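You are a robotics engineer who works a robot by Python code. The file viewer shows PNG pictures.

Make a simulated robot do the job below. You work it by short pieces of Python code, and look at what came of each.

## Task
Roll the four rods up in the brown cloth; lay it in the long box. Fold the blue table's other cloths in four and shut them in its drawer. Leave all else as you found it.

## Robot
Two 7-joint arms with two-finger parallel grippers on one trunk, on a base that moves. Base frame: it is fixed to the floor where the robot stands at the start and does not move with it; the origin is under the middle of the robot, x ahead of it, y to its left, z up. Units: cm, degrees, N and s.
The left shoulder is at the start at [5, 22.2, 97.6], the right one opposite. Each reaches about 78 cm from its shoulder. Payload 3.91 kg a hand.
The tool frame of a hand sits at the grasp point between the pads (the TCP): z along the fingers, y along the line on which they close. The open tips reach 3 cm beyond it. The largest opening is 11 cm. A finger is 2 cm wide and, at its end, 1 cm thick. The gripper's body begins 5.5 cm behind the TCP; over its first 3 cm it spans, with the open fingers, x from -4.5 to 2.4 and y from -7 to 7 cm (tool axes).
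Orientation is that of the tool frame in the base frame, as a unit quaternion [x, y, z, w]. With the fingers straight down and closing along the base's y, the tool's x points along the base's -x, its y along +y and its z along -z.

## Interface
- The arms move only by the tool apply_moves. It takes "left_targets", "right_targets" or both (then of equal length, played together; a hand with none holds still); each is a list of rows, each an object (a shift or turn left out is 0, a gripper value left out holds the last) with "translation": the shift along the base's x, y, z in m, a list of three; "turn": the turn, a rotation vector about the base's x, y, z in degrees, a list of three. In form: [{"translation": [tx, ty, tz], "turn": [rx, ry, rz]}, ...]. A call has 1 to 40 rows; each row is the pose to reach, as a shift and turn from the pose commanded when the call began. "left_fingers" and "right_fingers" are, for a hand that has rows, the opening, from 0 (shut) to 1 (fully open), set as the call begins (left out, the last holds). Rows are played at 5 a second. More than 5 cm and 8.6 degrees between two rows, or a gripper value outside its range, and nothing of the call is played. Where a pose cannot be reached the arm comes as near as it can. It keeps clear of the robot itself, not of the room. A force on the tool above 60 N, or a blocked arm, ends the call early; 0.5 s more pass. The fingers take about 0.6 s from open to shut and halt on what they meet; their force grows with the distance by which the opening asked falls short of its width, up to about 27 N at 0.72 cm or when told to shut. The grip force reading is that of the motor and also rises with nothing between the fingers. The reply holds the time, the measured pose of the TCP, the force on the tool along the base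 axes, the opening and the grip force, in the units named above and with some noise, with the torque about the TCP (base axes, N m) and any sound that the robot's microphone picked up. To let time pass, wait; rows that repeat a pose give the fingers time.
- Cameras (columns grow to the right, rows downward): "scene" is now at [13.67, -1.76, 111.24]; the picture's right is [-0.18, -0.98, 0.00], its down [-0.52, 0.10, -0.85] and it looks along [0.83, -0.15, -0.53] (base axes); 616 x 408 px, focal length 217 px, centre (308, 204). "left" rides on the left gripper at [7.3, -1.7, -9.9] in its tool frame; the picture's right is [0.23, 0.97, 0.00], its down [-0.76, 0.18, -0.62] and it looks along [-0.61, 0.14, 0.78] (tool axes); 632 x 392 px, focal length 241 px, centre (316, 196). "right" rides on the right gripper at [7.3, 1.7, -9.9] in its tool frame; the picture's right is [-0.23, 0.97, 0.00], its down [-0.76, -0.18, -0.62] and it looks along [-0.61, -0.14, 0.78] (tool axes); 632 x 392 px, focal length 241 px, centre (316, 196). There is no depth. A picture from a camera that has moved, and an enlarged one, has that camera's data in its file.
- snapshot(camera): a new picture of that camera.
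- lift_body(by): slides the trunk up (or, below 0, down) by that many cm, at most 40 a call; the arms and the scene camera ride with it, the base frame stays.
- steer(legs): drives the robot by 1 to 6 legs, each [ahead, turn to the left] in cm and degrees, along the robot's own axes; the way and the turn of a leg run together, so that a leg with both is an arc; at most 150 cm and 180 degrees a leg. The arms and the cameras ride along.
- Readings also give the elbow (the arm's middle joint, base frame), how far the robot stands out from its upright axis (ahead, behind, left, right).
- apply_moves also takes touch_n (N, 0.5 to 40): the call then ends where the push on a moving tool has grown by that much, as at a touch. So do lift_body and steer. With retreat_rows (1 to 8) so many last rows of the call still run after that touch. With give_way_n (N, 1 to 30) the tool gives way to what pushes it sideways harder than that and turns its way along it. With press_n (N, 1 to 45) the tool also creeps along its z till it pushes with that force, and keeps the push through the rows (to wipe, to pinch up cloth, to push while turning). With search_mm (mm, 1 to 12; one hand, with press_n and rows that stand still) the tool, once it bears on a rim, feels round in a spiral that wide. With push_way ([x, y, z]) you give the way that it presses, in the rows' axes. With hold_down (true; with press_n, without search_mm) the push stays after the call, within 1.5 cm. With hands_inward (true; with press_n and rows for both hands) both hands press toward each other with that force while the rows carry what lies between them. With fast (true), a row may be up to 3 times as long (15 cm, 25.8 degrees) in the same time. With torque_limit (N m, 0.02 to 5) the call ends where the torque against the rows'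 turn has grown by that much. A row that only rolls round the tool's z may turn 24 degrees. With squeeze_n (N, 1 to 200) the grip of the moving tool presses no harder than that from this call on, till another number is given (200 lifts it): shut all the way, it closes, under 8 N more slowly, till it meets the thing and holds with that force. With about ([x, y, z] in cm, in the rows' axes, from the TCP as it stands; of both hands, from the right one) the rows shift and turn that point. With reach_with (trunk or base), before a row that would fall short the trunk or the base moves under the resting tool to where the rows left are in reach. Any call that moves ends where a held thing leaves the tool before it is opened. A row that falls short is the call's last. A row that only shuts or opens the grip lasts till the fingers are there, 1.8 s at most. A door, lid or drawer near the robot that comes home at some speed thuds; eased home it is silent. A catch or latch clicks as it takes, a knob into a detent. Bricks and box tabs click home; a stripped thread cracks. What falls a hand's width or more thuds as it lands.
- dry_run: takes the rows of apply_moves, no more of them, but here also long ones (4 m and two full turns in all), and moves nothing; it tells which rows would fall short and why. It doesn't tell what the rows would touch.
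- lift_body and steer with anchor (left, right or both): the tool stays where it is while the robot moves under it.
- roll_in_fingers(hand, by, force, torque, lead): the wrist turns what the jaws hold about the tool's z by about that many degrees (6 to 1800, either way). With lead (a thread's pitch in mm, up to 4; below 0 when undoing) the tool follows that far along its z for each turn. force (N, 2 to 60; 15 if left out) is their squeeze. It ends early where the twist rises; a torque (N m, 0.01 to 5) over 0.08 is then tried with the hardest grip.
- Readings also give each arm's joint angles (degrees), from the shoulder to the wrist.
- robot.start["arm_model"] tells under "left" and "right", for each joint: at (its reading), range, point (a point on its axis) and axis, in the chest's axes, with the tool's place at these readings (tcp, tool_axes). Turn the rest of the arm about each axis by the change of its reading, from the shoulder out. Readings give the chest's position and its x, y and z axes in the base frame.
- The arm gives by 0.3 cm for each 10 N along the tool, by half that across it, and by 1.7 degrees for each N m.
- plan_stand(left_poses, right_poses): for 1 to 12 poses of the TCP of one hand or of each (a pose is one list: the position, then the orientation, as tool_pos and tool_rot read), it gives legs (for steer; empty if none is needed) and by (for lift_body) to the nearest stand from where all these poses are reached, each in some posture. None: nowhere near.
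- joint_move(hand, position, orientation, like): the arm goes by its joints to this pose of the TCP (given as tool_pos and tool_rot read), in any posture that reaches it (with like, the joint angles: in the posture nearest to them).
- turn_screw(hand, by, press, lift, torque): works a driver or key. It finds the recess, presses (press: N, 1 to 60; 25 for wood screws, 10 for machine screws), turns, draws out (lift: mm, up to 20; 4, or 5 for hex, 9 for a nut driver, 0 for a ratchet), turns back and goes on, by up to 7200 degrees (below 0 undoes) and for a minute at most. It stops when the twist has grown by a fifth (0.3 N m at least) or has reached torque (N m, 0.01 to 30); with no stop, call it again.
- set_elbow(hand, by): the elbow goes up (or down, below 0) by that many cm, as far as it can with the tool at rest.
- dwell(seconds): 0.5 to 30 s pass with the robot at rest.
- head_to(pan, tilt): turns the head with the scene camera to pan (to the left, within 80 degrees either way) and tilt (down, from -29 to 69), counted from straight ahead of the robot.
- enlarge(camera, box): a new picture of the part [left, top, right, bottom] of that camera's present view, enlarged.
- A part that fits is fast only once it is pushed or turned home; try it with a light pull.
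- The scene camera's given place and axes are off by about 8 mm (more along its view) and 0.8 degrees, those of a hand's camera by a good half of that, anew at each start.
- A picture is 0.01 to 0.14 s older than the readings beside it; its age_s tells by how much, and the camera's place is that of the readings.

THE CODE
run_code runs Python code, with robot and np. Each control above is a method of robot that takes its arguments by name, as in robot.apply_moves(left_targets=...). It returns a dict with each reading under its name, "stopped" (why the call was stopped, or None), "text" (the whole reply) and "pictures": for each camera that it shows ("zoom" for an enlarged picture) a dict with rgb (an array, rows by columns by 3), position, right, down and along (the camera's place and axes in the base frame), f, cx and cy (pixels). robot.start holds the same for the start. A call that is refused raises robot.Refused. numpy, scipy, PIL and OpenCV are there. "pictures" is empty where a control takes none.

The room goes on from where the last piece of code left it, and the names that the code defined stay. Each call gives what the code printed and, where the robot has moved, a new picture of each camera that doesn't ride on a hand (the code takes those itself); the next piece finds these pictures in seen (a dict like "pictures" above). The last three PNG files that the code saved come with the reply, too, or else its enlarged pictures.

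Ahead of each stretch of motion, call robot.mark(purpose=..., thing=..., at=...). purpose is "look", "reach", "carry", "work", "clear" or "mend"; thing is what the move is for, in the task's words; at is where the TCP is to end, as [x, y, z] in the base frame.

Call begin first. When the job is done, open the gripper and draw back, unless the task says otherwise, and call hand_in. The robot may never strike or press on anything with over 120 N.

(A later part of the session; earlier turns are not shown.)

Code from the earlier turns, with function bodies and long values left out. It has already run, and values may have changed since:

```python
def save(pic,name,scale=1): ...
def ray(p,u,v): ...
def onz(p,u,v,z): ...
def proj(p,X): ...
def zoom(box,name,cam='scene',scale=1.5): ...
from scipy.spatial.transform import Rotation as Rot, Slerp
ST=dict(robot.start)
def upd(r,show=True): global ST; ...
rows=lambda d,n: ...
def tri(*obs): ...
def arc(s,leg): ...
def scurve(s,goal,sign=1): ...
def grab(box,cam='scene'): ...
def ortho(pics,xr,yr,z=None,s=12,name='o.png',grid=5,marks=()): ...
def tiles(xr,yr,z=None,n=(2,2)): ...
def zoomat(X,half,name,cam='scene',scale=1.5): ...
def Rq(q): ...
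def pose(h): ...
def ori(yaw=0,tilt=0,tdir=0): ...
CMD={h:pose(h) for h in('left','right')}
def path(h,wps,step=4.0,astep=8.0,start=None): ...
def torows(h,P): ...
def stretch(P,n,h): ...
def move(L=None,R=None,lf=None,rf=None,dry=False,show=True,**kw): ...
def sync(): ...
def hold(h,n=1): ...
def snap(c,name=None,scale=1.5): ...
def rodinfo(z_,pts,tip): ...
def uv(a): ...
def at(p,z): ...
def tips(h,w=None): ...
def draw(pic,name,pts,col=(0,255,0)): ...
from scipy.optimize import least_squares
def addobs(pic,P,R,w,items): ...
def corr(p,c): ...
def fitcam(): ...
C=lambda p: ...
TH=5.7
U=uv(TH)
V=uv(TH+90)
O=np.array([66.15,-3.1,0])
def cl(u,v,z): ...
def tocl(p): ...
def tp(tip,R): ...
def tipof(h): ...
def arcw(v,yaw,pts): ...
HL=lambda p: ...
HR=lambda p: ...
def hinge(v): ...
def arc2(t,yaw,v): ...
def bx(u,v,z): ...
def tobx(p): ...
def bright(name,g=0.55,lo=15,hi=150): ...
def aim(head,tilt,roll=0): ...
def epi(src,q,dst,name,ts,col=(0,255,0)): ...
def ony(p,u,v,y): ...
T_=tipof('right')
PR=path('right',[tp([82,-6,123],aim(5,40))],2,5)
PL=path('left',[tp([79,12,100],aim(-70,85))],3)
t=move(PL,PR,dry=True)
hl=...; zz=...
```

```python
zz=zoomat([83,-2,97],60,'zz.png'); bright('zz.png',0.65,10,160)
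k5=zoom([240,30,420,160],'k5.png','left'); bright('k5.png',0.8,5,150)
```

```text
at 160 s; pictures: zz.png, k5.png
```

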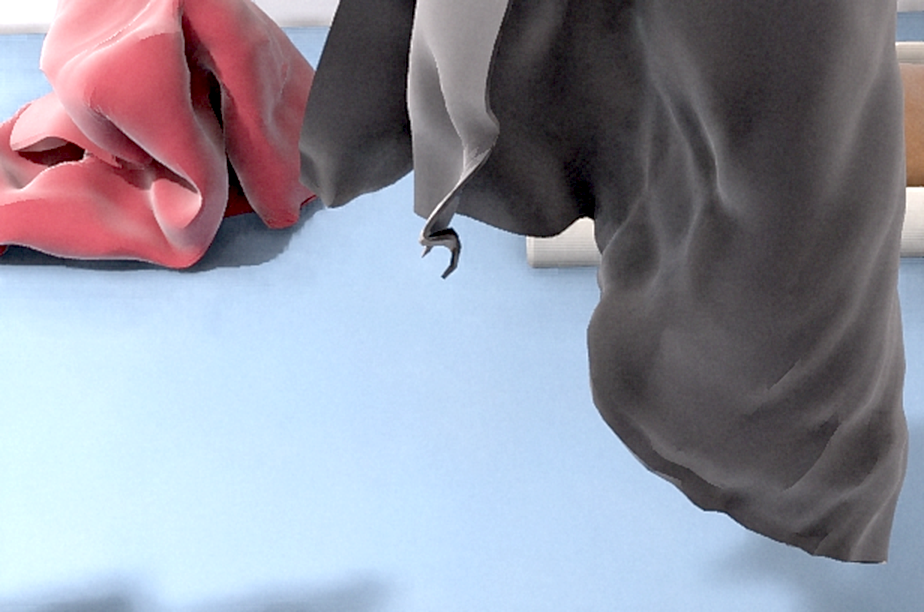

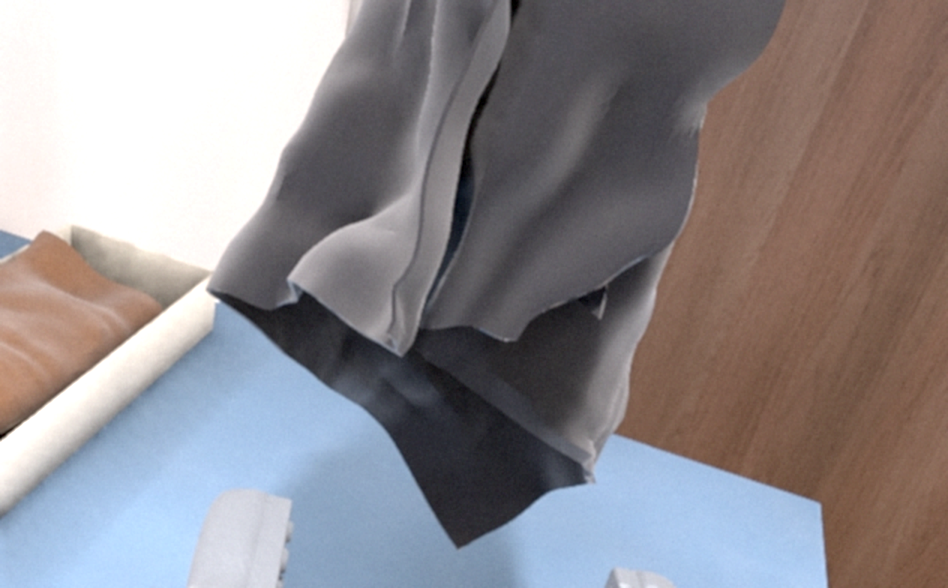

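```python
T_=tipof('right')
for n,a,b in [('cA',(328,207),(400,353)),('cB',(444,277),(600,318)),('low',(887,562),(459,547)),('low2',(887,562),(592,482)),('edgeA',(301,150),(395,290)),('sheetA',(412,170),(292,285)),('foldB',(415,212),(510,340))]:
    X,e=tri((C(zz),*a),(HL(k5),*b)); print(n,X,e,'dist',np.linalg.norm(X-T_).round(1))
```

```text
cA [83.67  1.7  98.24] 0.02 dist 26.0
cB [80.17 -1.74 99.25] 0.0 dist 24.2
low [ 84.5  -15.08  83.75] 0.03 dist 40.4
low2 [ 80.09 -13.99  89.26] 0.04 dist 34.7
edgeA [83.92  2.26 99.75] 0.02 dist 24.8
sheetA [ 8.686e+01 -9.000e-02  9.761e+01] 0.56 dist 26.5
foldB [82.18 -0.68 98.83] 0.49 dist 24.8
at 160 s; pictures: none, as the robot has not moved
```

```python
A=np.array([83.75,1.8,99.3]); hd=-55
RL=aim(hd,85)
PL=path('left',[tp(A-2.5*uv(hd)+[0,0,0.3],RL)],3)
t=move(PL,None,dry=True)
if 'every row' in t:
    r=move(PL,None,lf=0.26)
    zz=zoomat([83,0,99],45,'zz.png'); bright('zz.png',0.65,10,160)
    k5=zoom([220,50,420,200],'k5.png','left'); bright('k5.png',0.8,5,150)
```

```text
dry 3 rows: every row is in reach
t=160.9 stop=None
 L [80.58, 6.29, 99.83] q[0.651, -0.341, 0.601, 0.314] F[0.2, 1.5, 1.3] w2.84 g0.1
 R [80.11, -6.2, 125.31] q[0.938, 0.039, 0.344, -0.013] F[0.8, 1.2, 0.3] w0.2 g27.3
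  >> left joints allow a turn about the tool's z of: [120.0, -360.0] | stops so far: 1
at 162 s; pictures: scene, zz.png, k5.png
```

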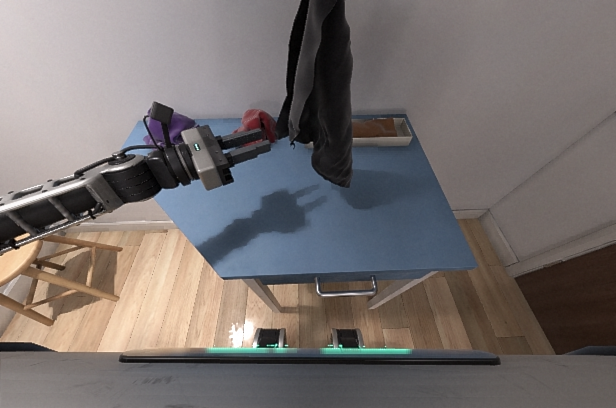

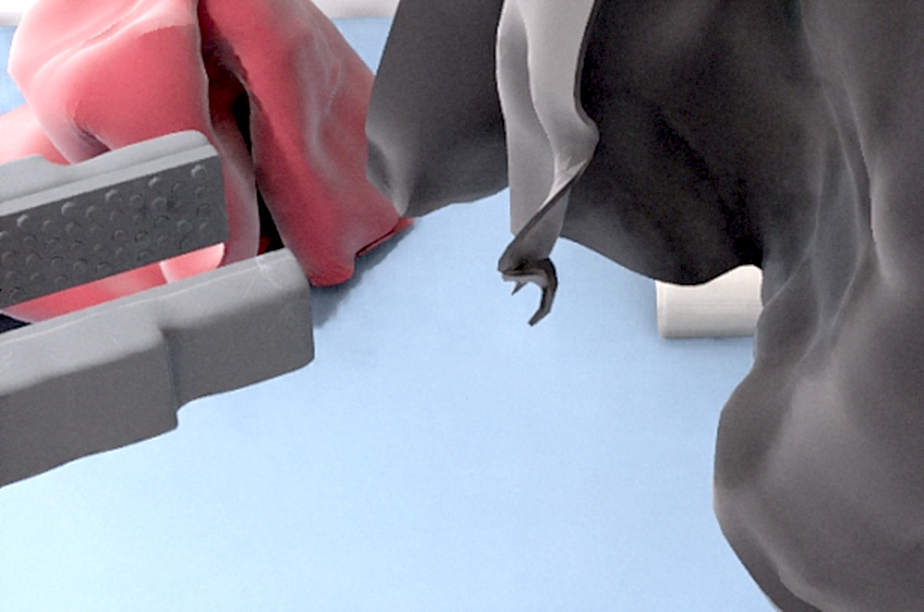

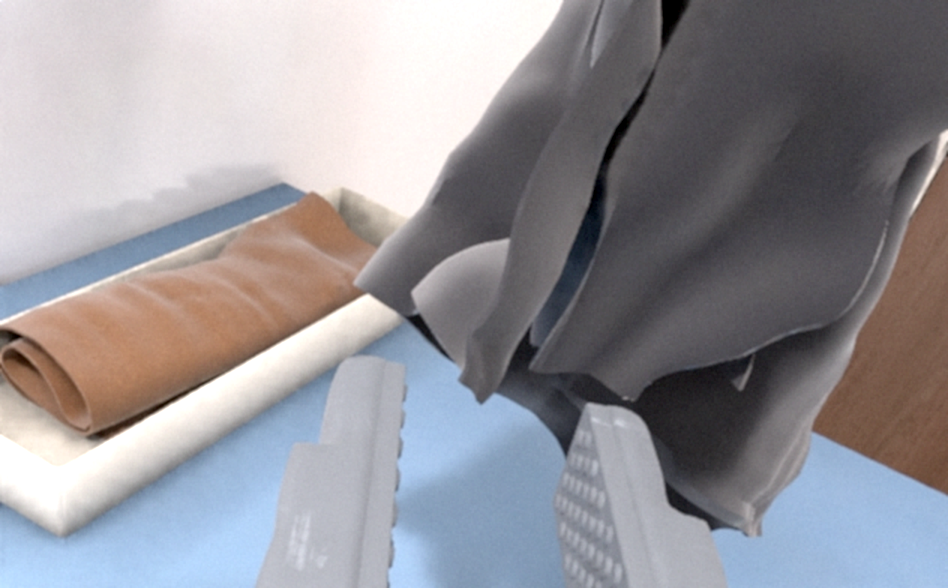

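```python
r=move(path('left',[tp(A+2.1*uv(hd)+[0.1,0.1,0],RL)],1.6),None,show=False)
r=move(hold('left',3),None,lf=0)
zz=zoomat([83,0,99],45,'zz.png'); bright('zz.png',0.65,10,160)
k5=zoom([220,50,420,200],'k5.png','left'); bright('k5.png',0.8,5,150)
```

```text
t=163.7 stop=None
 L [83.38, 2.59, 99.48] q[0.652, -0.341, 0.601, 0.314] F[0.0, 3.2, 1.9] w0.2 g26.9
 R [80.11, -6.21, 125.31] q[0.938, 0.039, 0.344, -0.013] F[-0.4, 1.4, -0.1] w0.2 g27.2
  >> left joints allow a turn about the tool's z of: [120.0, -360.0] | stops so far: 1
at 164 s; pictures: scene, zz.png, k5.png
```

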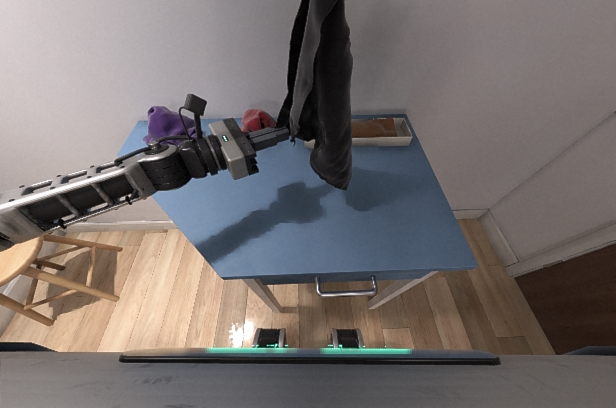

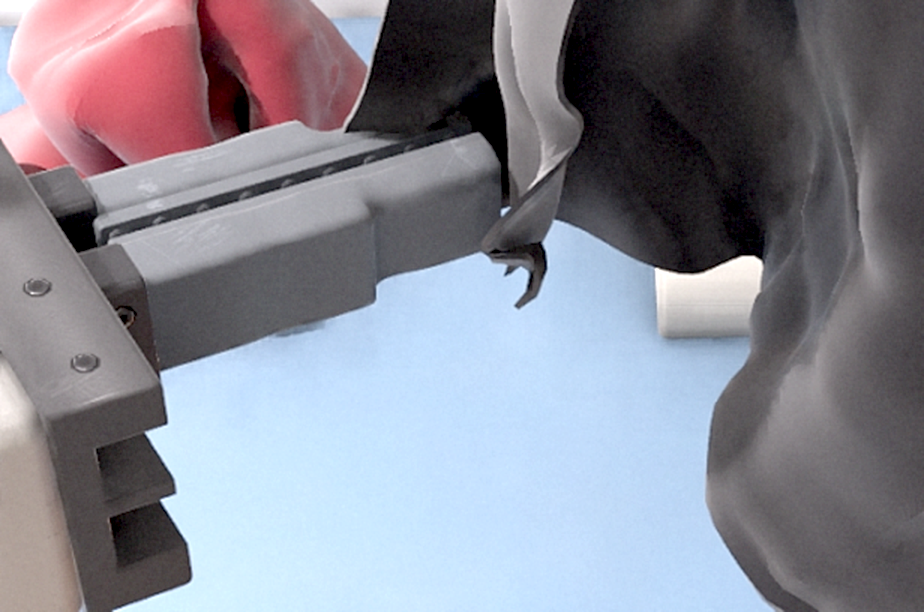

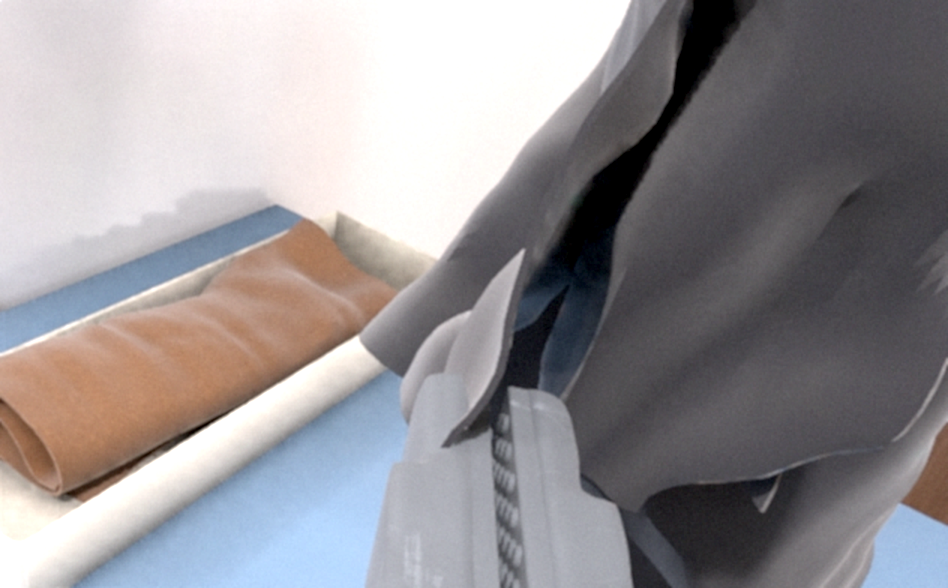

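```python
def pair(midL,d1,RL1,RR1,n):
    sync_=lambda h:(CMD[h][0]+CMD[h][1].apply([0,0,3]),CMD[h][1])
    (l0,RL0),(r0,RR0)=sync_('left'),sync_('right'); m0=(l0+r0)/2; d0=l0-r0
    a0,a1=np.linalg.norm(d0),np.linalg.norm(d1); ax=np.cross(d0,d1); an=np.arctan2(np.linalg.norm(ax),d0@d1); ax=ax/max(np.linalg.norm(ax),1e-9)
    PL,PR=[],[]
    for i in range(1,n+1):
        f=i/n; f=f*f*(3-2*f)*0.5+f*0.5
        m=m0+(np.array(midL)-m0)*f; d=Rot.from_rotvec(ax*an*f).apply(d0/a0)*(a0+(a1-a0)*f)
        PL.append(tp(m+d/2,Rot.from_rotvec((RL1*RL0.inv()).as_rotvec()*f)*RL0)); PR.append(tp(m-d/2,Rot.from_rotvec((RR1*RR0.inv()).as_rotvec()*f)*RR0))
    return PL,PR
print(np.linalg.norm(tipof('left')-tipof('right')))
VC=-21
RLs=aim(TH-90,40); RRs=aim(TH+90,40)
PL,PR=pair(cl(12,VC,114),23.6*V,RLs,RRs,16)
t=move(PL,PR,dry=True)
if 'every row' in t:
    robot.mark(purpose='work',thing='black cloth',at=list(PR[-1][0]))
    r=move(PL,PR)
    zz=zoomat(cl(12,VC,100),150,'zz.png',scale=2); bright('zz.png',0.65,10,160)
```

```text
24.76586449626326
dry 16 rows: every row is in reach
t=168.1 stop=None
 L [78.79, -9.11, 116.25] q[0.696, -0.631, 0.254, 0.23] F[-0.7, 0.4, -1.2] w0.2 g27.2
 R [81.58, -36.46, 116.32] q[0.631, 0.696, 0.231, -0.252] F[1.1, 0.7, 1.6] w0.2 g27.0
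  >> left joints allow a turn about the tool's z of: [160.0, -250.0] | right joints allow a turn about the tool's z of: [250.0, -100.0] | stops so far: 1
at 168 s; pictures: scene, zz.png
```

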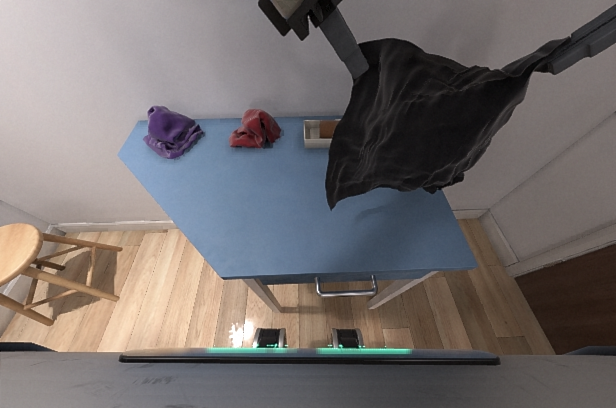

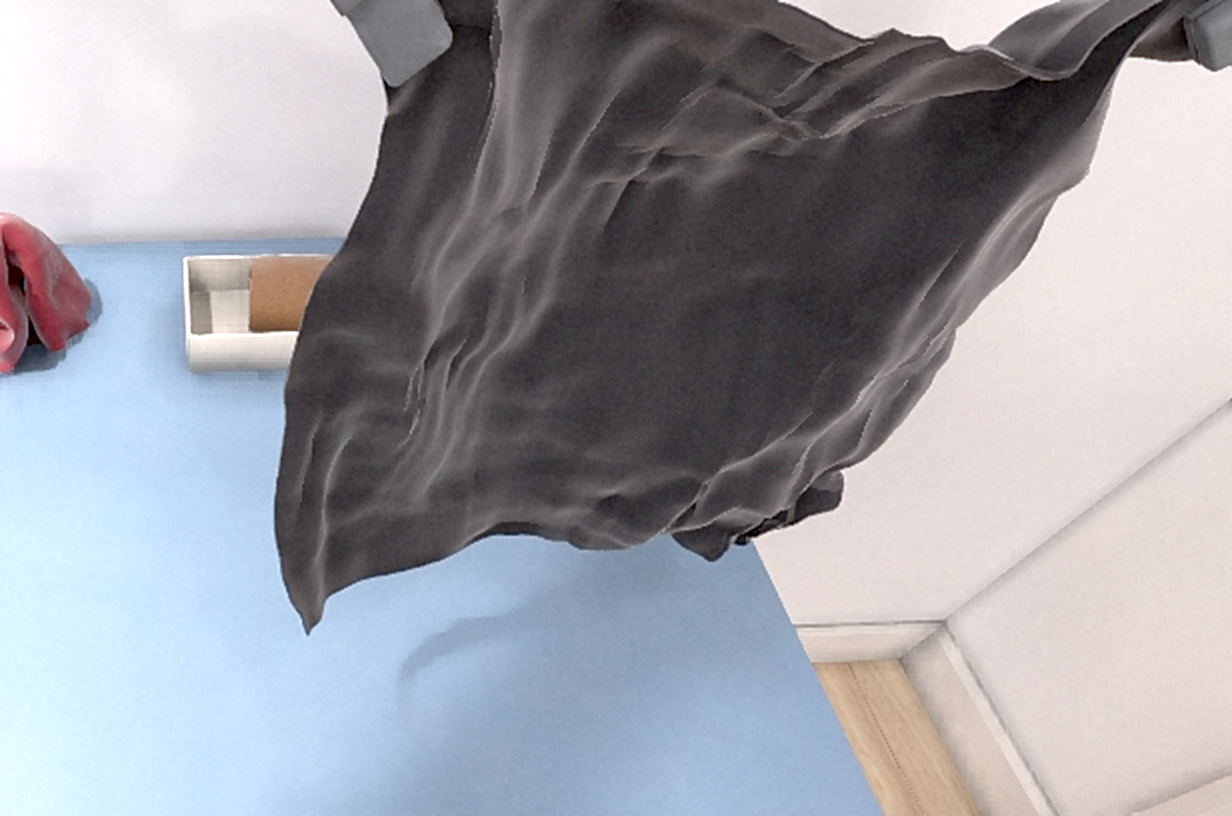

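```python
def onu(p,q0,q1,u):
    o,d=ray(p,q0,q1); return o+d*(u-(o-O)@U)/(d@U)
for q in [(308,633),(712,560),(840,495),(500,535)]: print(tocl(onu(C(zz),*q,12)),tocl(onu(C(zz),*q,15)))
f0=np.array(ST['left_force'])-np.array(ST['right_force'])
PL,PR=pair(cl(11,VC,114),25.6*V,RLs,RRs,4)
r=move(PL,PR,touch_n=5)
print(np.linalg.norm(tipof('left')-tipof('right')))
hl=snap('left','hl.png'); bright('hl.png',0.8,5,160); hr=snap('right','hr.png'); bright('hr.png',0.7,5,160)
```

```text
[12.   -9.21 80.06] [15.   -9.99 75.11]
[ 12.   -31.2   86.87] [ 15.   -34.29  82.63]
[ 12.   -35.16  92.33] [ 15.   -38.65  88.67]
[ 12.   -18.5   89.63] [ 15.   -20.25  85.68]
t=172.2 stop=None
 L [77.69, -8.28, 116.25] q[0.695, -0.632, 0.254, 0.231] F[-1.1, -0.1, 0.1] w0.2 g26.4
 R [80.66, -37.62, 116.3] q[0.631, 0.696, 0.231, -0.252] F[1.5, 1.3, 0.7] w0.2 g27.3
  >> left joints allow a turn about the tool's z of: [160.0, -250.0] | right joints allow a turn about the tool's z of: [250.0, -100.0] | stops so far: 1
25.627573756272326
at 173 s; pictures: scene, hl.png, hr.png
```

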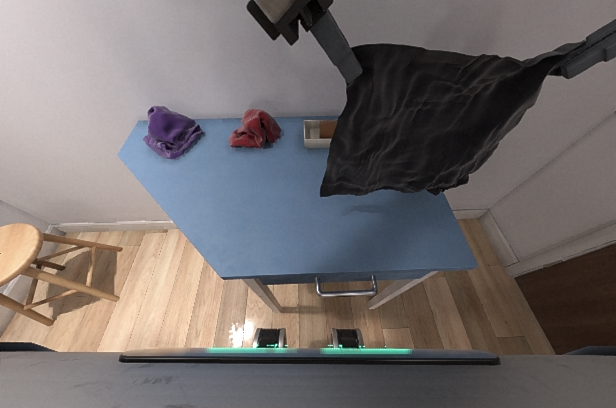

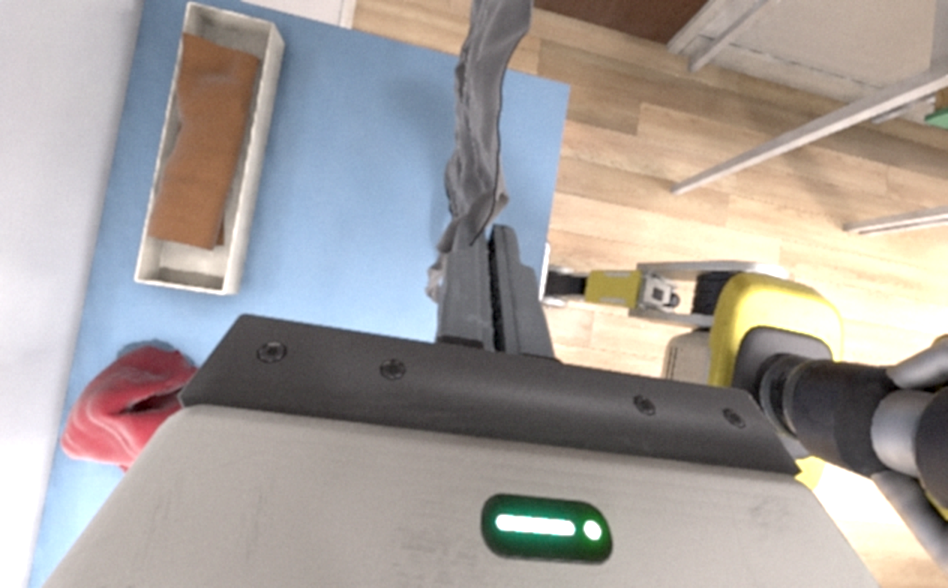

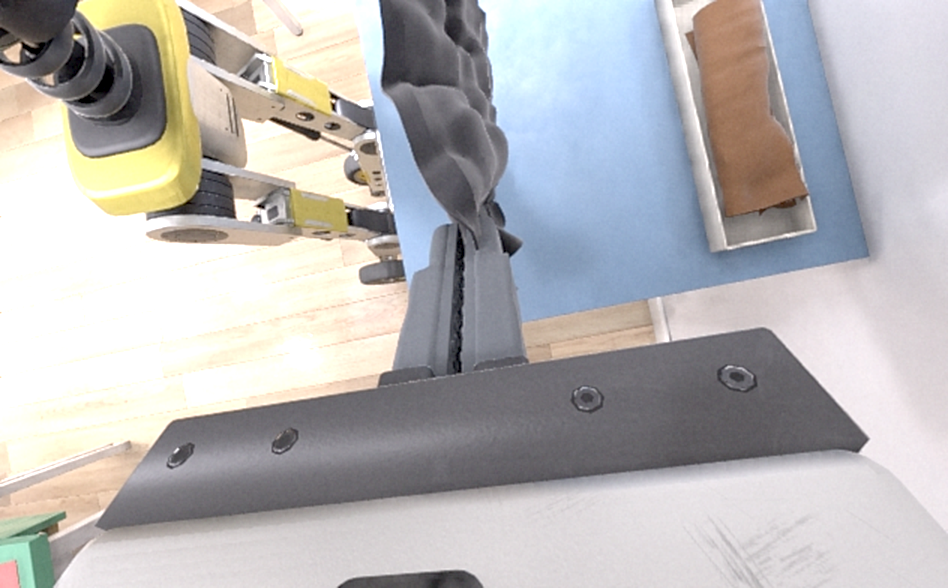

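```python
def lean(R,deg): return Rot.from_rotvec(-V*np.radians(deg))*R   # + : fingers point away from the robot
def both(pts,vc,sep,RL_,RR_,step=3.0):
    wl=[tp(cl(u,vc+sep/2,z),lean(RL_,a))+(step,) for u,z,a in pts]; wr=[tp(cl(u,vc-sep/2,z),lean(RR_,a))+(step,) for u,z,a in pts]
    return path('left',wl),path('right',wr)
pts=[(3,112,0),(-6.5,109,0),(-7,101.5,0),(-1,99.5,0),(8,95,3),(17,89,6),(23,85.5,9),(27,84.5,10)]
PL,PR=both(pts,VC,25.6,RLs,RRs,2.5)
t=move(PL,PR,dry=True)
```

```text
dry 29 rows: left hand would fall short: row 11, 12 (row 11: joint 4 at its end (1 is at the shoulder); short by 1.9 cm and 0.0 degrees; another posture of the arm reaches the last pose; with reach_with the robot looks for a place from which the rows are in reach)
at 173 s; pictures: scene
```

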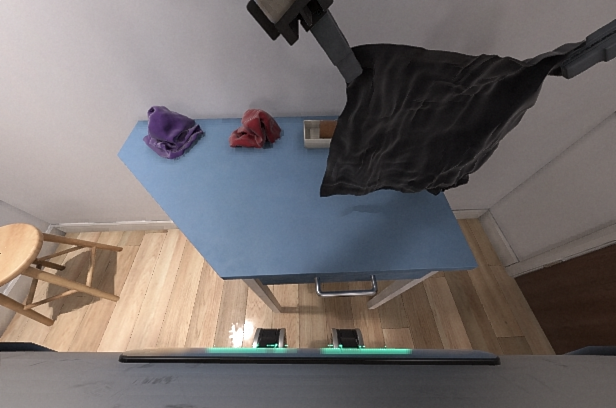

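```python
pts=[(3,112,-10),(-6.5,109,-22),(-7,101.5,-25),(-1,99.5,-22),(8,95,-15),(17,89,-6),(23,85.5,3),(27,84.5,8)]
PL,PR=both(pts,VC,25.6,RLs,RRs,2.5)
t=move(PL,PR,dry=True)
if 'every row' in t:
    robot.mark(purpose='work',thing='black cloth',at=list(PR[-1][0]))
    r=move(PL,PR)
    T=[C(p) for p in tiles((60,105),(-45,0),n=(2,1))]
    ortho(T,(60,105),(-48,2),z=80.3,s=20); bright('o.png',0.7,10,200)
```

```text
dry 29 rows: every row is in reach
t=179.0 stop=None
 L [93.36, -6.7, 86.7] q[0.679, -0.645, 0.298, 0.182] F[-2.1, 0.3, 0.6] w0.2 g26.6
 R [96.27, -36.05, 86.78] q[0.61, 0.713, 0.276, -0.21] F[1.0, 0.2, 1.9] w0.2 g27.0
  >> left joints allow a turn about the tool's z of: [110.0, -270.0] | right joints allow a turn about the tool's z of: [300.0, -60.0] | stops so far: 1
at 179 s; pictures: scene, o.png
```

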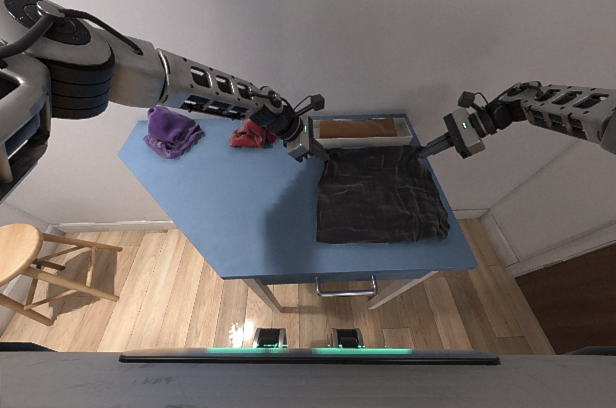

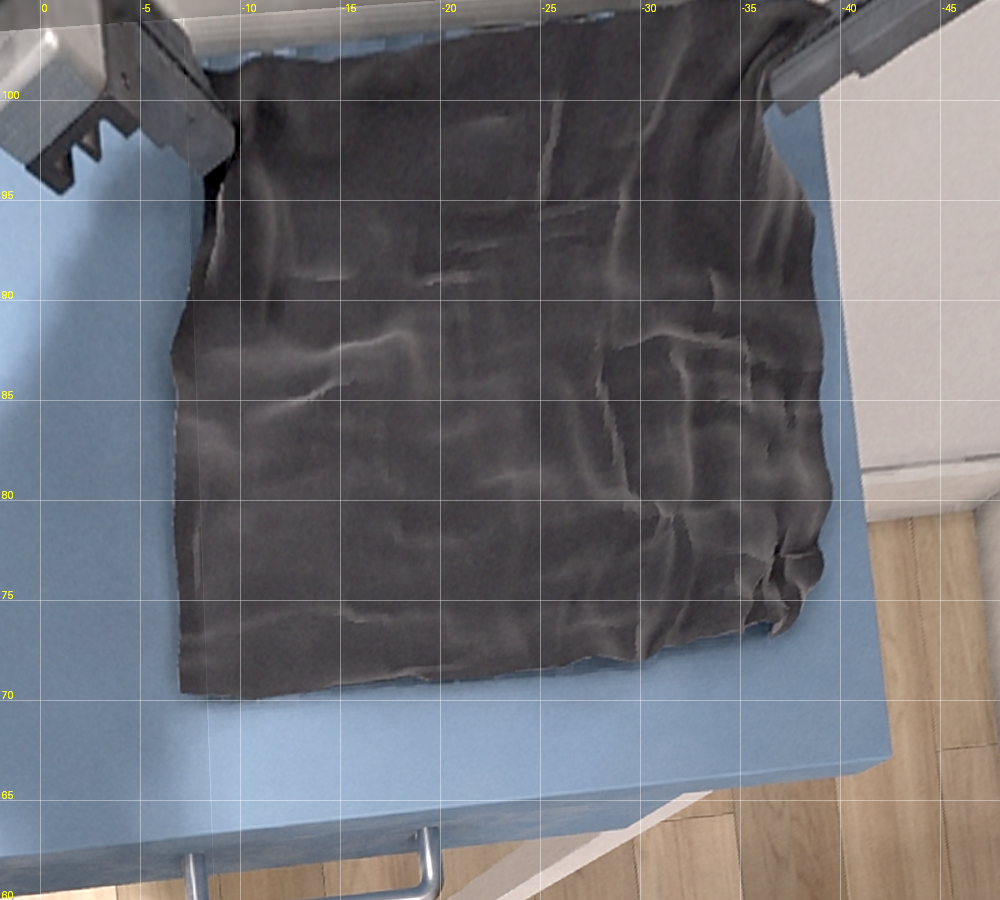

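```python
def foldpath(pts,sep,step=2.5):
    # pts: (u, vcentre, z, lean, inward tilt left, inward tilt right)
    wl=[tp(cl(u,vc+sep/2,z),lean(aim(TH-90,il),a))+(step,) for u,vc,z,a,il,ir in pts]
    wr=[tp(cl(u,vc-sep/2,z),lean(aim(TH+90,ir),a))+(step,) for u,vc,z,a,il,ir in pts]
    return path('left',wl),path('right',wr)
pts=[(24.5,-21,87.5,10,34,32),(20.5,-20.8,90,13,26,22),(16,-20.6,90.3,17,19,14),(11.5,-20.3,88.5,21,13,8),(7.8,-20.1,85.3,26,8,3),(5.6,-20,82.6,30,5,0)]
PL,PR=foldpath(pts,25.8)
t=move(PL,PR,dry=True)
if 'every row' in t:
    robot.mark(purpose='work',thing='black cloth',at=list(PR[-1][0]))
    r=move(PL,PR)
    hl=snap('left','hl.png'); bright('hl.png',0.8,5,180); hr=snap('right','hr.png'); bright('hr.png',0.7,5,180)
    T=[C(p) for p in tiles((60,105),(-45,0),n=(2,1))]
    ortho(T,(60,105),(-48,2),z=80.5,s=20); bright('o.png',0.7,10,200)
```

```text
dry 15 rows: every row is in reach
t=182.8 stop=None
 L [70.96, -9.48, 85.19] q[0.706, -0.658, 0.206, -0.161] F[2.0, 0.6, 0.9] w0.2 g27.0
 R [73.5, -35.47, 85.19] q[0.649, 0.716, 0.192, 0.172] F[0.8, 0.3, 2.6] w0.2 g26.7
  >> left joints allow a turn about the tool's z of: [240.0, -160.0] | right joints allow a turn about the tool's z of: [180.0, -160.0] | stops so far: 1
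at 183 s; pictures: scene, hl.png, hr.png, o.png
```

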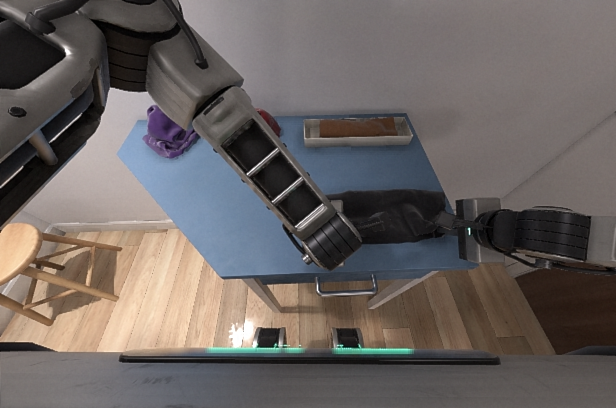

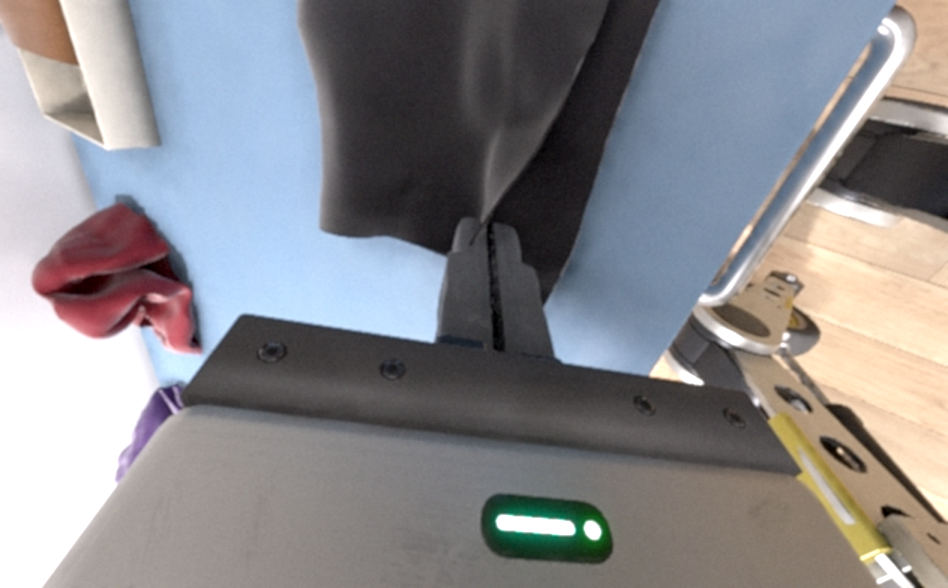

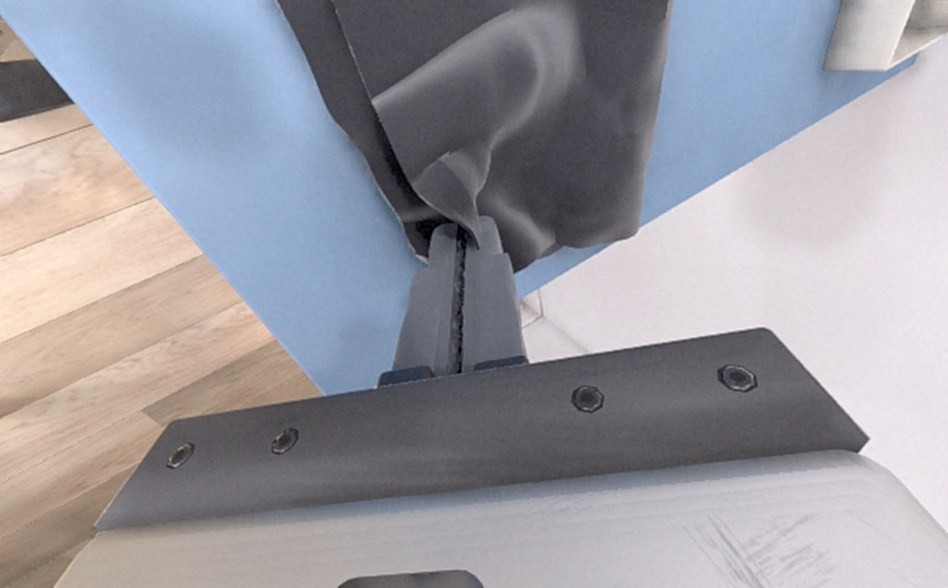

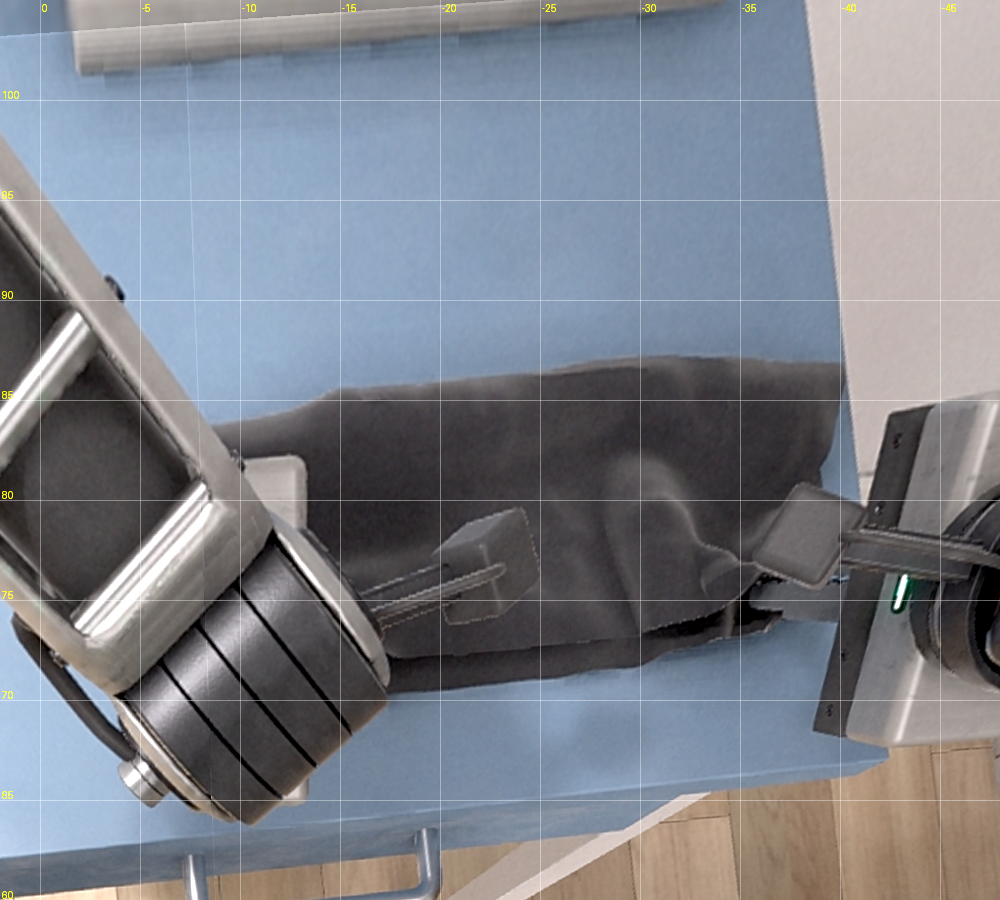

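```python
print('L low edge',[tocl(onz(HL(hl),*q,80.3)) for q in [(545,300),(600,165),(655,10)]],'top',[tocl(onz(HL(hl),*q,80.9)) for q in [(560,115),(606,5)]],'fold',tocl(onz(HL(hl),321,228,80.6)))
print('R low edge',[tocl(onz(HR(hr),*q,80.4)) for q in [(420,258),(345,130),(280,5)]],'top',[tocl(onz(HR(hr),*q,81)) for q in [(372,100),(335,5)]],'fold',tocl(onz(HR(hr),638,235,80.6)))
PL,PR=foldpath([(4.3,-19.9,81.7,33,5,0)],26.2,1)
r=move(PL,PR)
robot.mark(purpose='clear',thing='black cloth',at=list(cl(1,-36,90)))
r=move(hold('left',2),hold('right',2),lf=0.15,rf=0.15,show=False)
PL=path('left',[tp(cl(2.2,-5.5,82.6),lean(aim(TH-90,5),33))+(1.3,),tp(cl(3,0,88),lean(aim(TH-90,5),20)),tp(cl(8,8,92),ori(TH+130))])
PR=path('right',[tp(cl(2.2,-34.5,82.8),lean(aim(TH+90,0),33))+(1.3,),tp(cl(3,-38,88),lean(aim(TH+90,0),20)),tp(cl(8,-42,92),ori(TH-110))])
t=move(PL,PR,dry=True)
if 'every row' in t:
    r=move(PL,PR)
    T=[C(p) for p in tiles((60,95),(-45,0),n=(2,1))]
    ortho(T,(60,95),(-45,0),z=80.6,s=24); bright('o.png',0.7,10,200)
```

```text
L low edge [array([ 3.04, -4.33, 80.3 ]), array([  2.97, -10.72,  80.3 ]), array([  3.16, -15.46,  80.3 ])] top [array([  4.9, -12. ,  80.9]), array([  4.54, -15.28,  80.9 ])] fold [17.57 -2.31 80.6 ]
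R low edge [array([  3.91, -33.87,  80.4 ]), array([  3.05, -27.96,  80.4 ]), array([  2.74, -24.38,  80.4 ])] top [array([  4.18, -27.3 ,  81.  ]), array([  4.12, -24.73,  81.  ])] fold [ 17.88 -39.4   80.6 ]
t=186.8 stop=None
 L [69.43, -9.33, 84.11] q[0.7, -0.654, 0.224, -0.18] F[0.8, 0.7, 0.5] w0.2 g27.2
 R [72.07, -35.68, 84.19] q[0.643, 0.711, 0.212, 0.19] F[0.9, 0.3, 1.3] w0.2 g26.4
  >> left joints allow a turn about the tool's z of: [240.0, -150.0] | right joints allow a turn about the tool's z of: [140.0, -150.0] | stops so far: 1
dry 12 rows: every row is in reach
t=190.4 stop=None
 L [73.3, 5.63, 94.97] q[0.926, -0.377, 0.002, 0.005] F[0.1, -0.1, -1.4] w1.68 g0.0
 R [78.34, -44.17, 94.99] q[0.79, 0.613, 0.001, 0.0] F[-0.6, 1.0, 0.7] w1.68 g0.1
  >> left joints allow a turn about the tool's z of: [200.0, -150.0] | right joints allow a turn about the tool's z of: [220.0, -120.0] | stops so far: 1
at 190 s; pictures: scene, o.png
```

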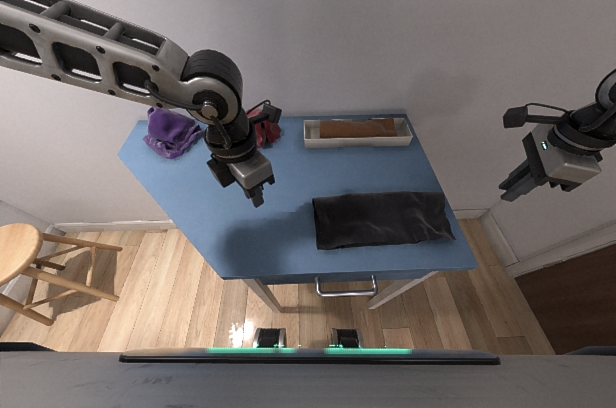

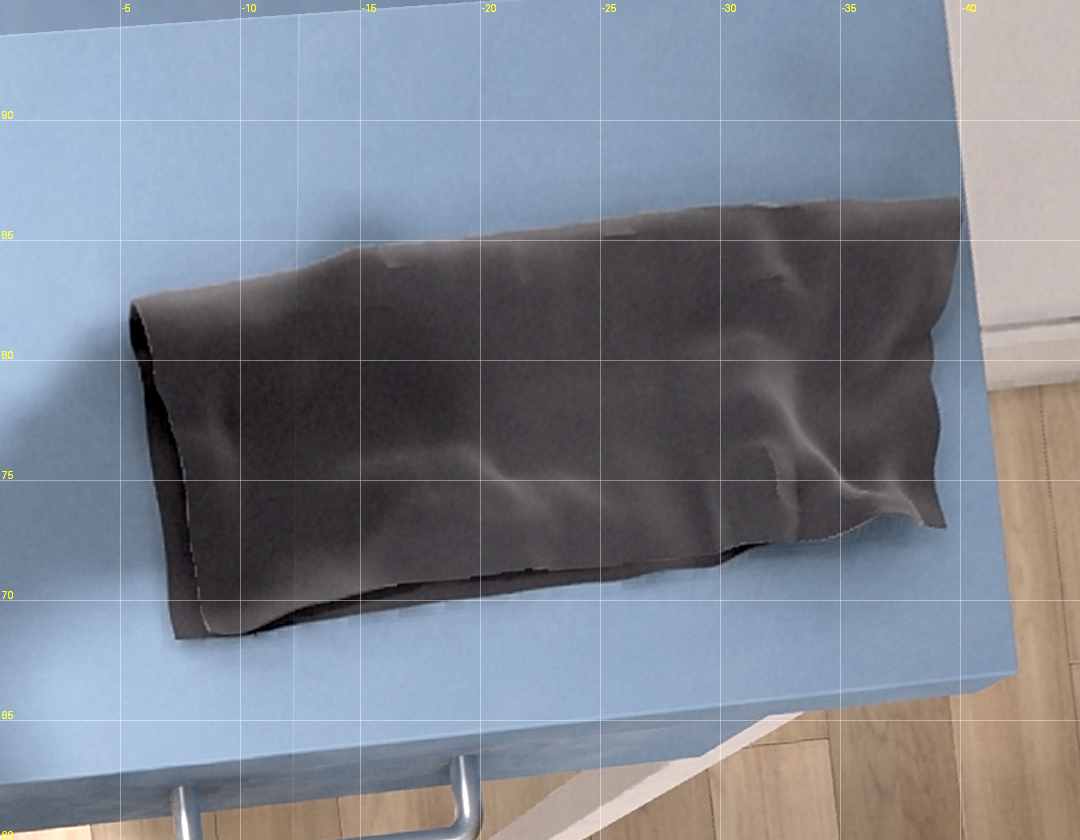

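```python
RP=ori(TH-180,1.5,TH-90)   # left finger a hair lower
def cxy(x,y,z): return np.array([x,y,z],float)
P0=cxy(75.7,-9.45,0)
PR=path('right',[tp(at(P0+[0,-8,0],88),ori(TH-165)),tp(at(P0,84),RP),tp(at(P0,82.3),RP)+(1.7,)])
PL=path('left',[tp([86,7,95],ori(115,8,0)),tp([99,6,92],ori(100,18,0))])
t=move(PL,PR,dry=True)
if 'every row' in t:
    robot.mark(purpose='reach',thing='black cloth',at=list(at(P0,83.3)))
    r=move(PL,PR,rf=0.385,lf=0.4)
    hr=snap('right','hr.png'); bright('hr.png',0.7,5,180)
    hl=snap('left','hl.png')
```

```text
dry 11 rows: right hand would fall short: row 7, 8, 9, 10, 11 (row 7: joint 1, 2 at its end (1 is at the shoulder); short by 2.3 cm and 4.0 degrees; another posture of the arm reaches the last pose; with reach_with the robot looks for a place from which the rows are in reach)
at 190 s; pictures: scene
```

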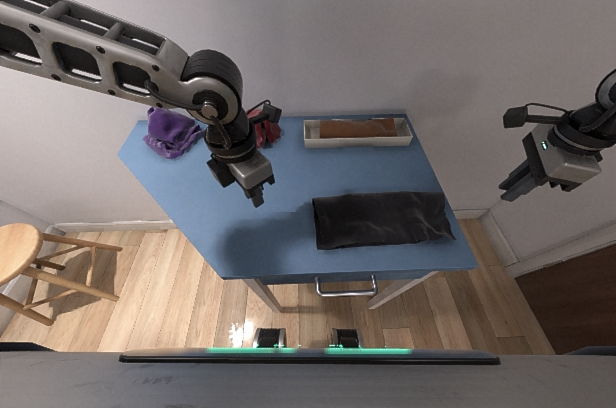

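```python
print(ST['right_joint angles'],ST['right_elbow']); print(ST['left_joint angles'],ST['left_elbow'])
AM=robot.start['arm_model']
def fk(h,q):
    m=AM[h]; R=Rot.identity(); t=np.zeros(3); pts=[]
    for i in range(7):
        p=R.apply(m['point'][i])+t; a=R.apply(m['axis'][i]); pts.append(p)
        Ri=Rot.from_rotvec(a*np.radians(q[i]-m['at'][i])); R=Ri*R; t=Ri.apply(t-p)+p
    return R.apply(m['tcp'])+t, R*Rot.from_matrix(np.array(m['tool_axes']).T), pts
def chest():
    return np.array(ST['chest position']),Rot.from_matrix(np.array(ST['chest axes']).T)
def fkw(h,q):
    c,Rc=chest(); p,R,pts=fk(h,q); return c+Rc.apply(p),Rc*R,[c+Rc.apply(x) for x in pts]
print(fkw('right',ST['right_joint angles'])[0], fkw('right',ST['right_joint angles'])[1].as_quat())
for alt in ([tp(at(P0+[6,-12,0],90),ori(TH-130)),tp(at(P0,84),RP),tp(at(P0,82.3),RP)],[tp(at(P0+[0,-8,0],88),ori(TH-40)),tp(at(P0,84),ori(TH,1.5,TH-90)),tp(at(P0,82.3),ori(TH,1.5,TH-90))]):
    move(None,path('right',alt),dry=True)
```

```text
[-42.4, 105.9, 27.2, 110.2, -84.2, 70.8, -43.4] [54.2, -57.0, 123.2]
[110.4, 31.9, -120.5, 119.6, -83.5, 64.5, 33.5] [65.9, 31.0, 125.9]
[ 78.3045436  -44.1540209   94.97153824] [ 7.90304586e-01  6.12713813e-01  5.91240196e-04 -3.07284689e-04]
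dry 14 rows: right hand would fall short: row 7, 8, 9, 10, 11, 12, 13, 14 (row 7: joint 1, 2 at its end (1 is at the shoulder); short by 1.2 cm and 4.0 degrees; another posture of the arm reaches the last pose; with reach_with the robot looks for a place from which the rows are in reach)
dry 16 rows: right hand would fall short: row 9, 10, 11, 12, 13, 14, 15, 16 (row 9: joint 1, 2 at its end (1 is at the shoulder); short by 2.1 cm and 5.0 degrees; another posture of the arm reaches the last pose; with reach_with the robot looks for a place from which the rows are in reach)
at 190 s; pictures: scene
```

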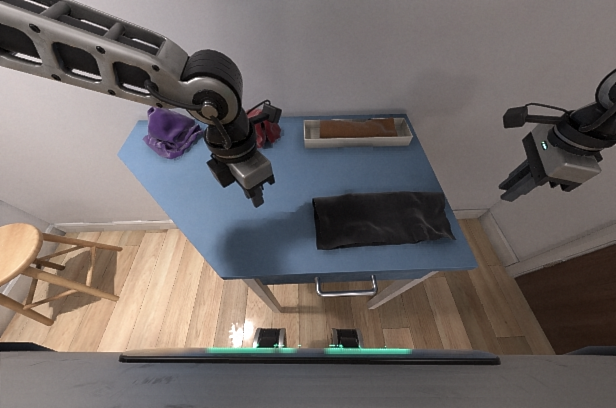

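```python
def ik(h,P,R,q0,elbow_z=None,w=0.02):
    lo,hi=np.array(AM[h]['range']).T
    def res(q):
        p,Rr,pts=fkw(h,q); r=[*(p-P),*np.degrees((Rr*R.inv()).as_rotvec())*0.5,*((q-q0)*w*0.1)]
        if elbow_z is not None: r.append((pts[3][2]-elbow_z)*0.05)
        return r
    s=least_squares(res,np.clip(q0,lo+1,hi-1),bounds=(lo,hi)); return s.x,np.linalg.norm(s.fun[:6])
Ph,Rh=tp(at(P0+[0,-2,0],88),RP)
q,e=ik('right',Ph,Rh,np.array([75,45,-85,100,-95,80,50.]),elbow_z=113); print(q.round(0),e)
q0=np.array(ST['right_joint angles'])
for f in np.linspace(0,1,7):
    p,R,pts=fkw('right',q0+(q-q0)*f); print(p.round(0),R.apply([0,0,1]).round(2),pts[3].round(0))
```

```text
[  80.   28.  -94.  111. -102.   86.   82.] 0.000576208576984672
[ 78. -44.  95.] [ 0.  0. -1.] [ 54. -57. 123.]
[ 75. -47.  92.] [-0.01  0.1  -1.  ] [ 49. -59. 119.]
[ 74. -42.  88.] [-0.05  0.26 -0.97] [ 49. -58. 112.]
[ 75. -33.  86.] [-0.1   0.38 -0.92] [ 52. -56. 106.]
[ 76. -23.  87.] [-0.17  0.39 -0.91] [ 59. -51. 104.]
[ 75. -15.  89.] [-0.17  0.24 -0.96] [ 67. -46. 106.]
[ 76. -11.  91.] [ 0.   -0.03 -1.  ] [ 73. -39. 113.]
at 190 s; pictures: none, as the robot has not moved
```

```python
Ph,Rh=tp(at(P0+[0,-6,0],92),RP)
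q,e=ik('right',Ph,Rh,np.array([75,45,-85,100,-95,80,50.]),elbow_z=116); print(q.round(0),e)
print([round(float(fkw('right',q0+(q-q0)*f)[0][2]),1) for f in np.linspace(0,1,7)])
robot.mark(purpose='reach',thing='black cloth',at=list(at(P0,83.3)))
r=upd(robot.joint_move(hand='right',position=[float(x) for x in Ph],orientation=[float(x) for x in Rh.as_quat()],like=[float(x) for x in q])); sync()
print(ST['right_joint angles'])
PR=path('right',[tp(at(P0,85),RP)+(2,),tp(at(P0,82.3),RP)+(1.4,)])
PL=path('left',[tp([86,7,95],ori(115,8,0)),tp([99,6,92],ori(100,18,0))])
t=move(PL,PR,dry=True)
if 'every row' in t:
    r=move(PL,PR,rf=0.385,lf=0.4)
    hr=snap('right','hr.png'); bright('hr.png',0.7,5,180)
    hl=snap('left','hl.png')
```

```text
[ 86.  36. -93. 117. -96.  88.  79.] 0.0005302400197142218
[95.0, 93.2, 90.4, 89.2, 90.5, 92.8, 95.0]
t=194.9 stop=None
 L [73.31, 5.66, 94.92] q[0.926, -0.379, 0.001, 0.004] F[0.8, 1.6, -1.2] w1.68 g0.1
 R [75.66, -15.35, 94.94] q[0.999, 0.048, 0.001, 0.01] F[-0.1, 1.2, 1.5] w1.68 g0.1
[84.2, 36.1, -91.3, 116.9, -96.7, 89.1, 79.2]
dry 8 rows: every row is in reach
t=196.9 stop=None
 L [98.11, 5.96, 94.89] q[0.756, -0.635, 0.12, -0.101] F[0.0, 2.0, 0.2] w4.4 g0.0
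 R [75.67, -9.43, 85.34] q[0.998, 0.052, 0.001, 0.017] F[1.4, 0.7, 2.2] w4.2 g0.2
  >> left joints allow a turn about the tool's z of: [140.0, -200.0] | right joints allow a turn about the tool's z of: [110.0, -250.0] | stops so far: 1
at 197 s; pictures: scene, hr.png, hl.png
```

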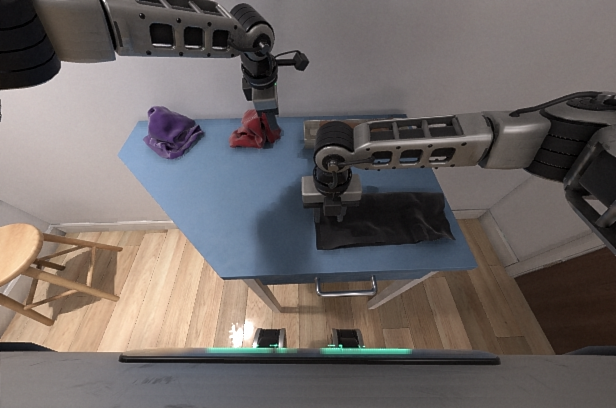

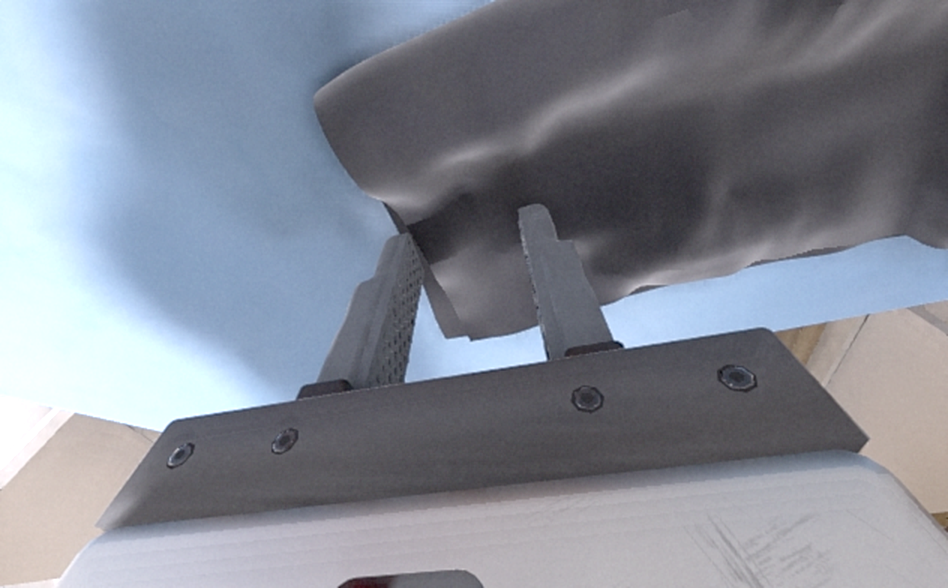

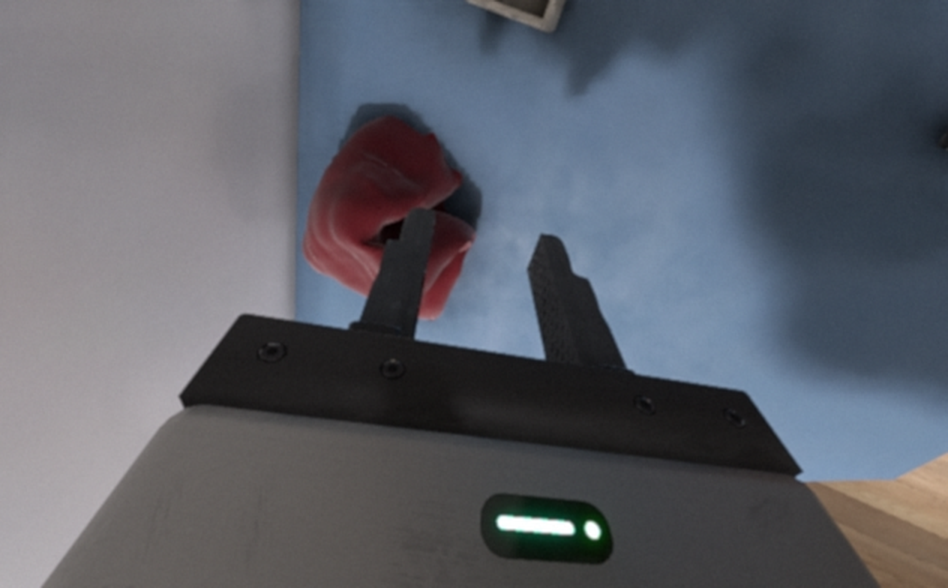

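```python
print([onz(HR(hr),*q,80.25).round(2) for q in [(387,205),(425,285),(447,338)]])
robot.mark(purpose='work',thing='black cloth',at=list(at(P0,83.3)))
r=move(None,path('right',[tp(at(P0,80.45),RP)],1),show=False)
r=move(None,hold('right',3),press_n=7)
r=move(None,hold('right',3),rf=0,press_n=7,squeeze_n=7.5)
hr=snap('right','hr.png'); bright('hr.png',0.7,5,180)
zz=zoomat([76,-14,81],70,'zz.png'); bright('zz.png',0.7,10,200)
```

```text
[array([76.79, -6.08, 80.25]), array([72.25, -6.83, 80.25]), array([68.29, -7.31, 80.25])]
t=198.5 stop=None
 L [98.06, 5.99, 94.92] q[0.757, -0.634, 0.121, -0.102] F[0.5, 1.9, -0.4] w4.4 g0.0
 R [75.7, -9.4, 83.34] q[0.999, 0.052, 0.001, 0.015] F[1.8, -0.5, 4.2] w4.16 g0.0
  >> right joints allow a turn about the tool's z of: [120.0, -250.0] | stops so far: 1
t=204.1 stop=None
 L [98.05, 6.0, 94.92] q[0.757, -0.634, 0.121, -0.102] F[0.3, 1.5, -0.4] w4.4 g0.2
 R [75.72, -9.29, 83.27] q[0.998, 0.054, 0.002, 0.013] F[-1.1, 2.0, 8.2] w0.0 g3.9
  >> right joints allow a turn about the tool's z of: [120.0, -250.0] | stops so far: 1
at 204 s; pictures: scene, hr.png, zz.png
```

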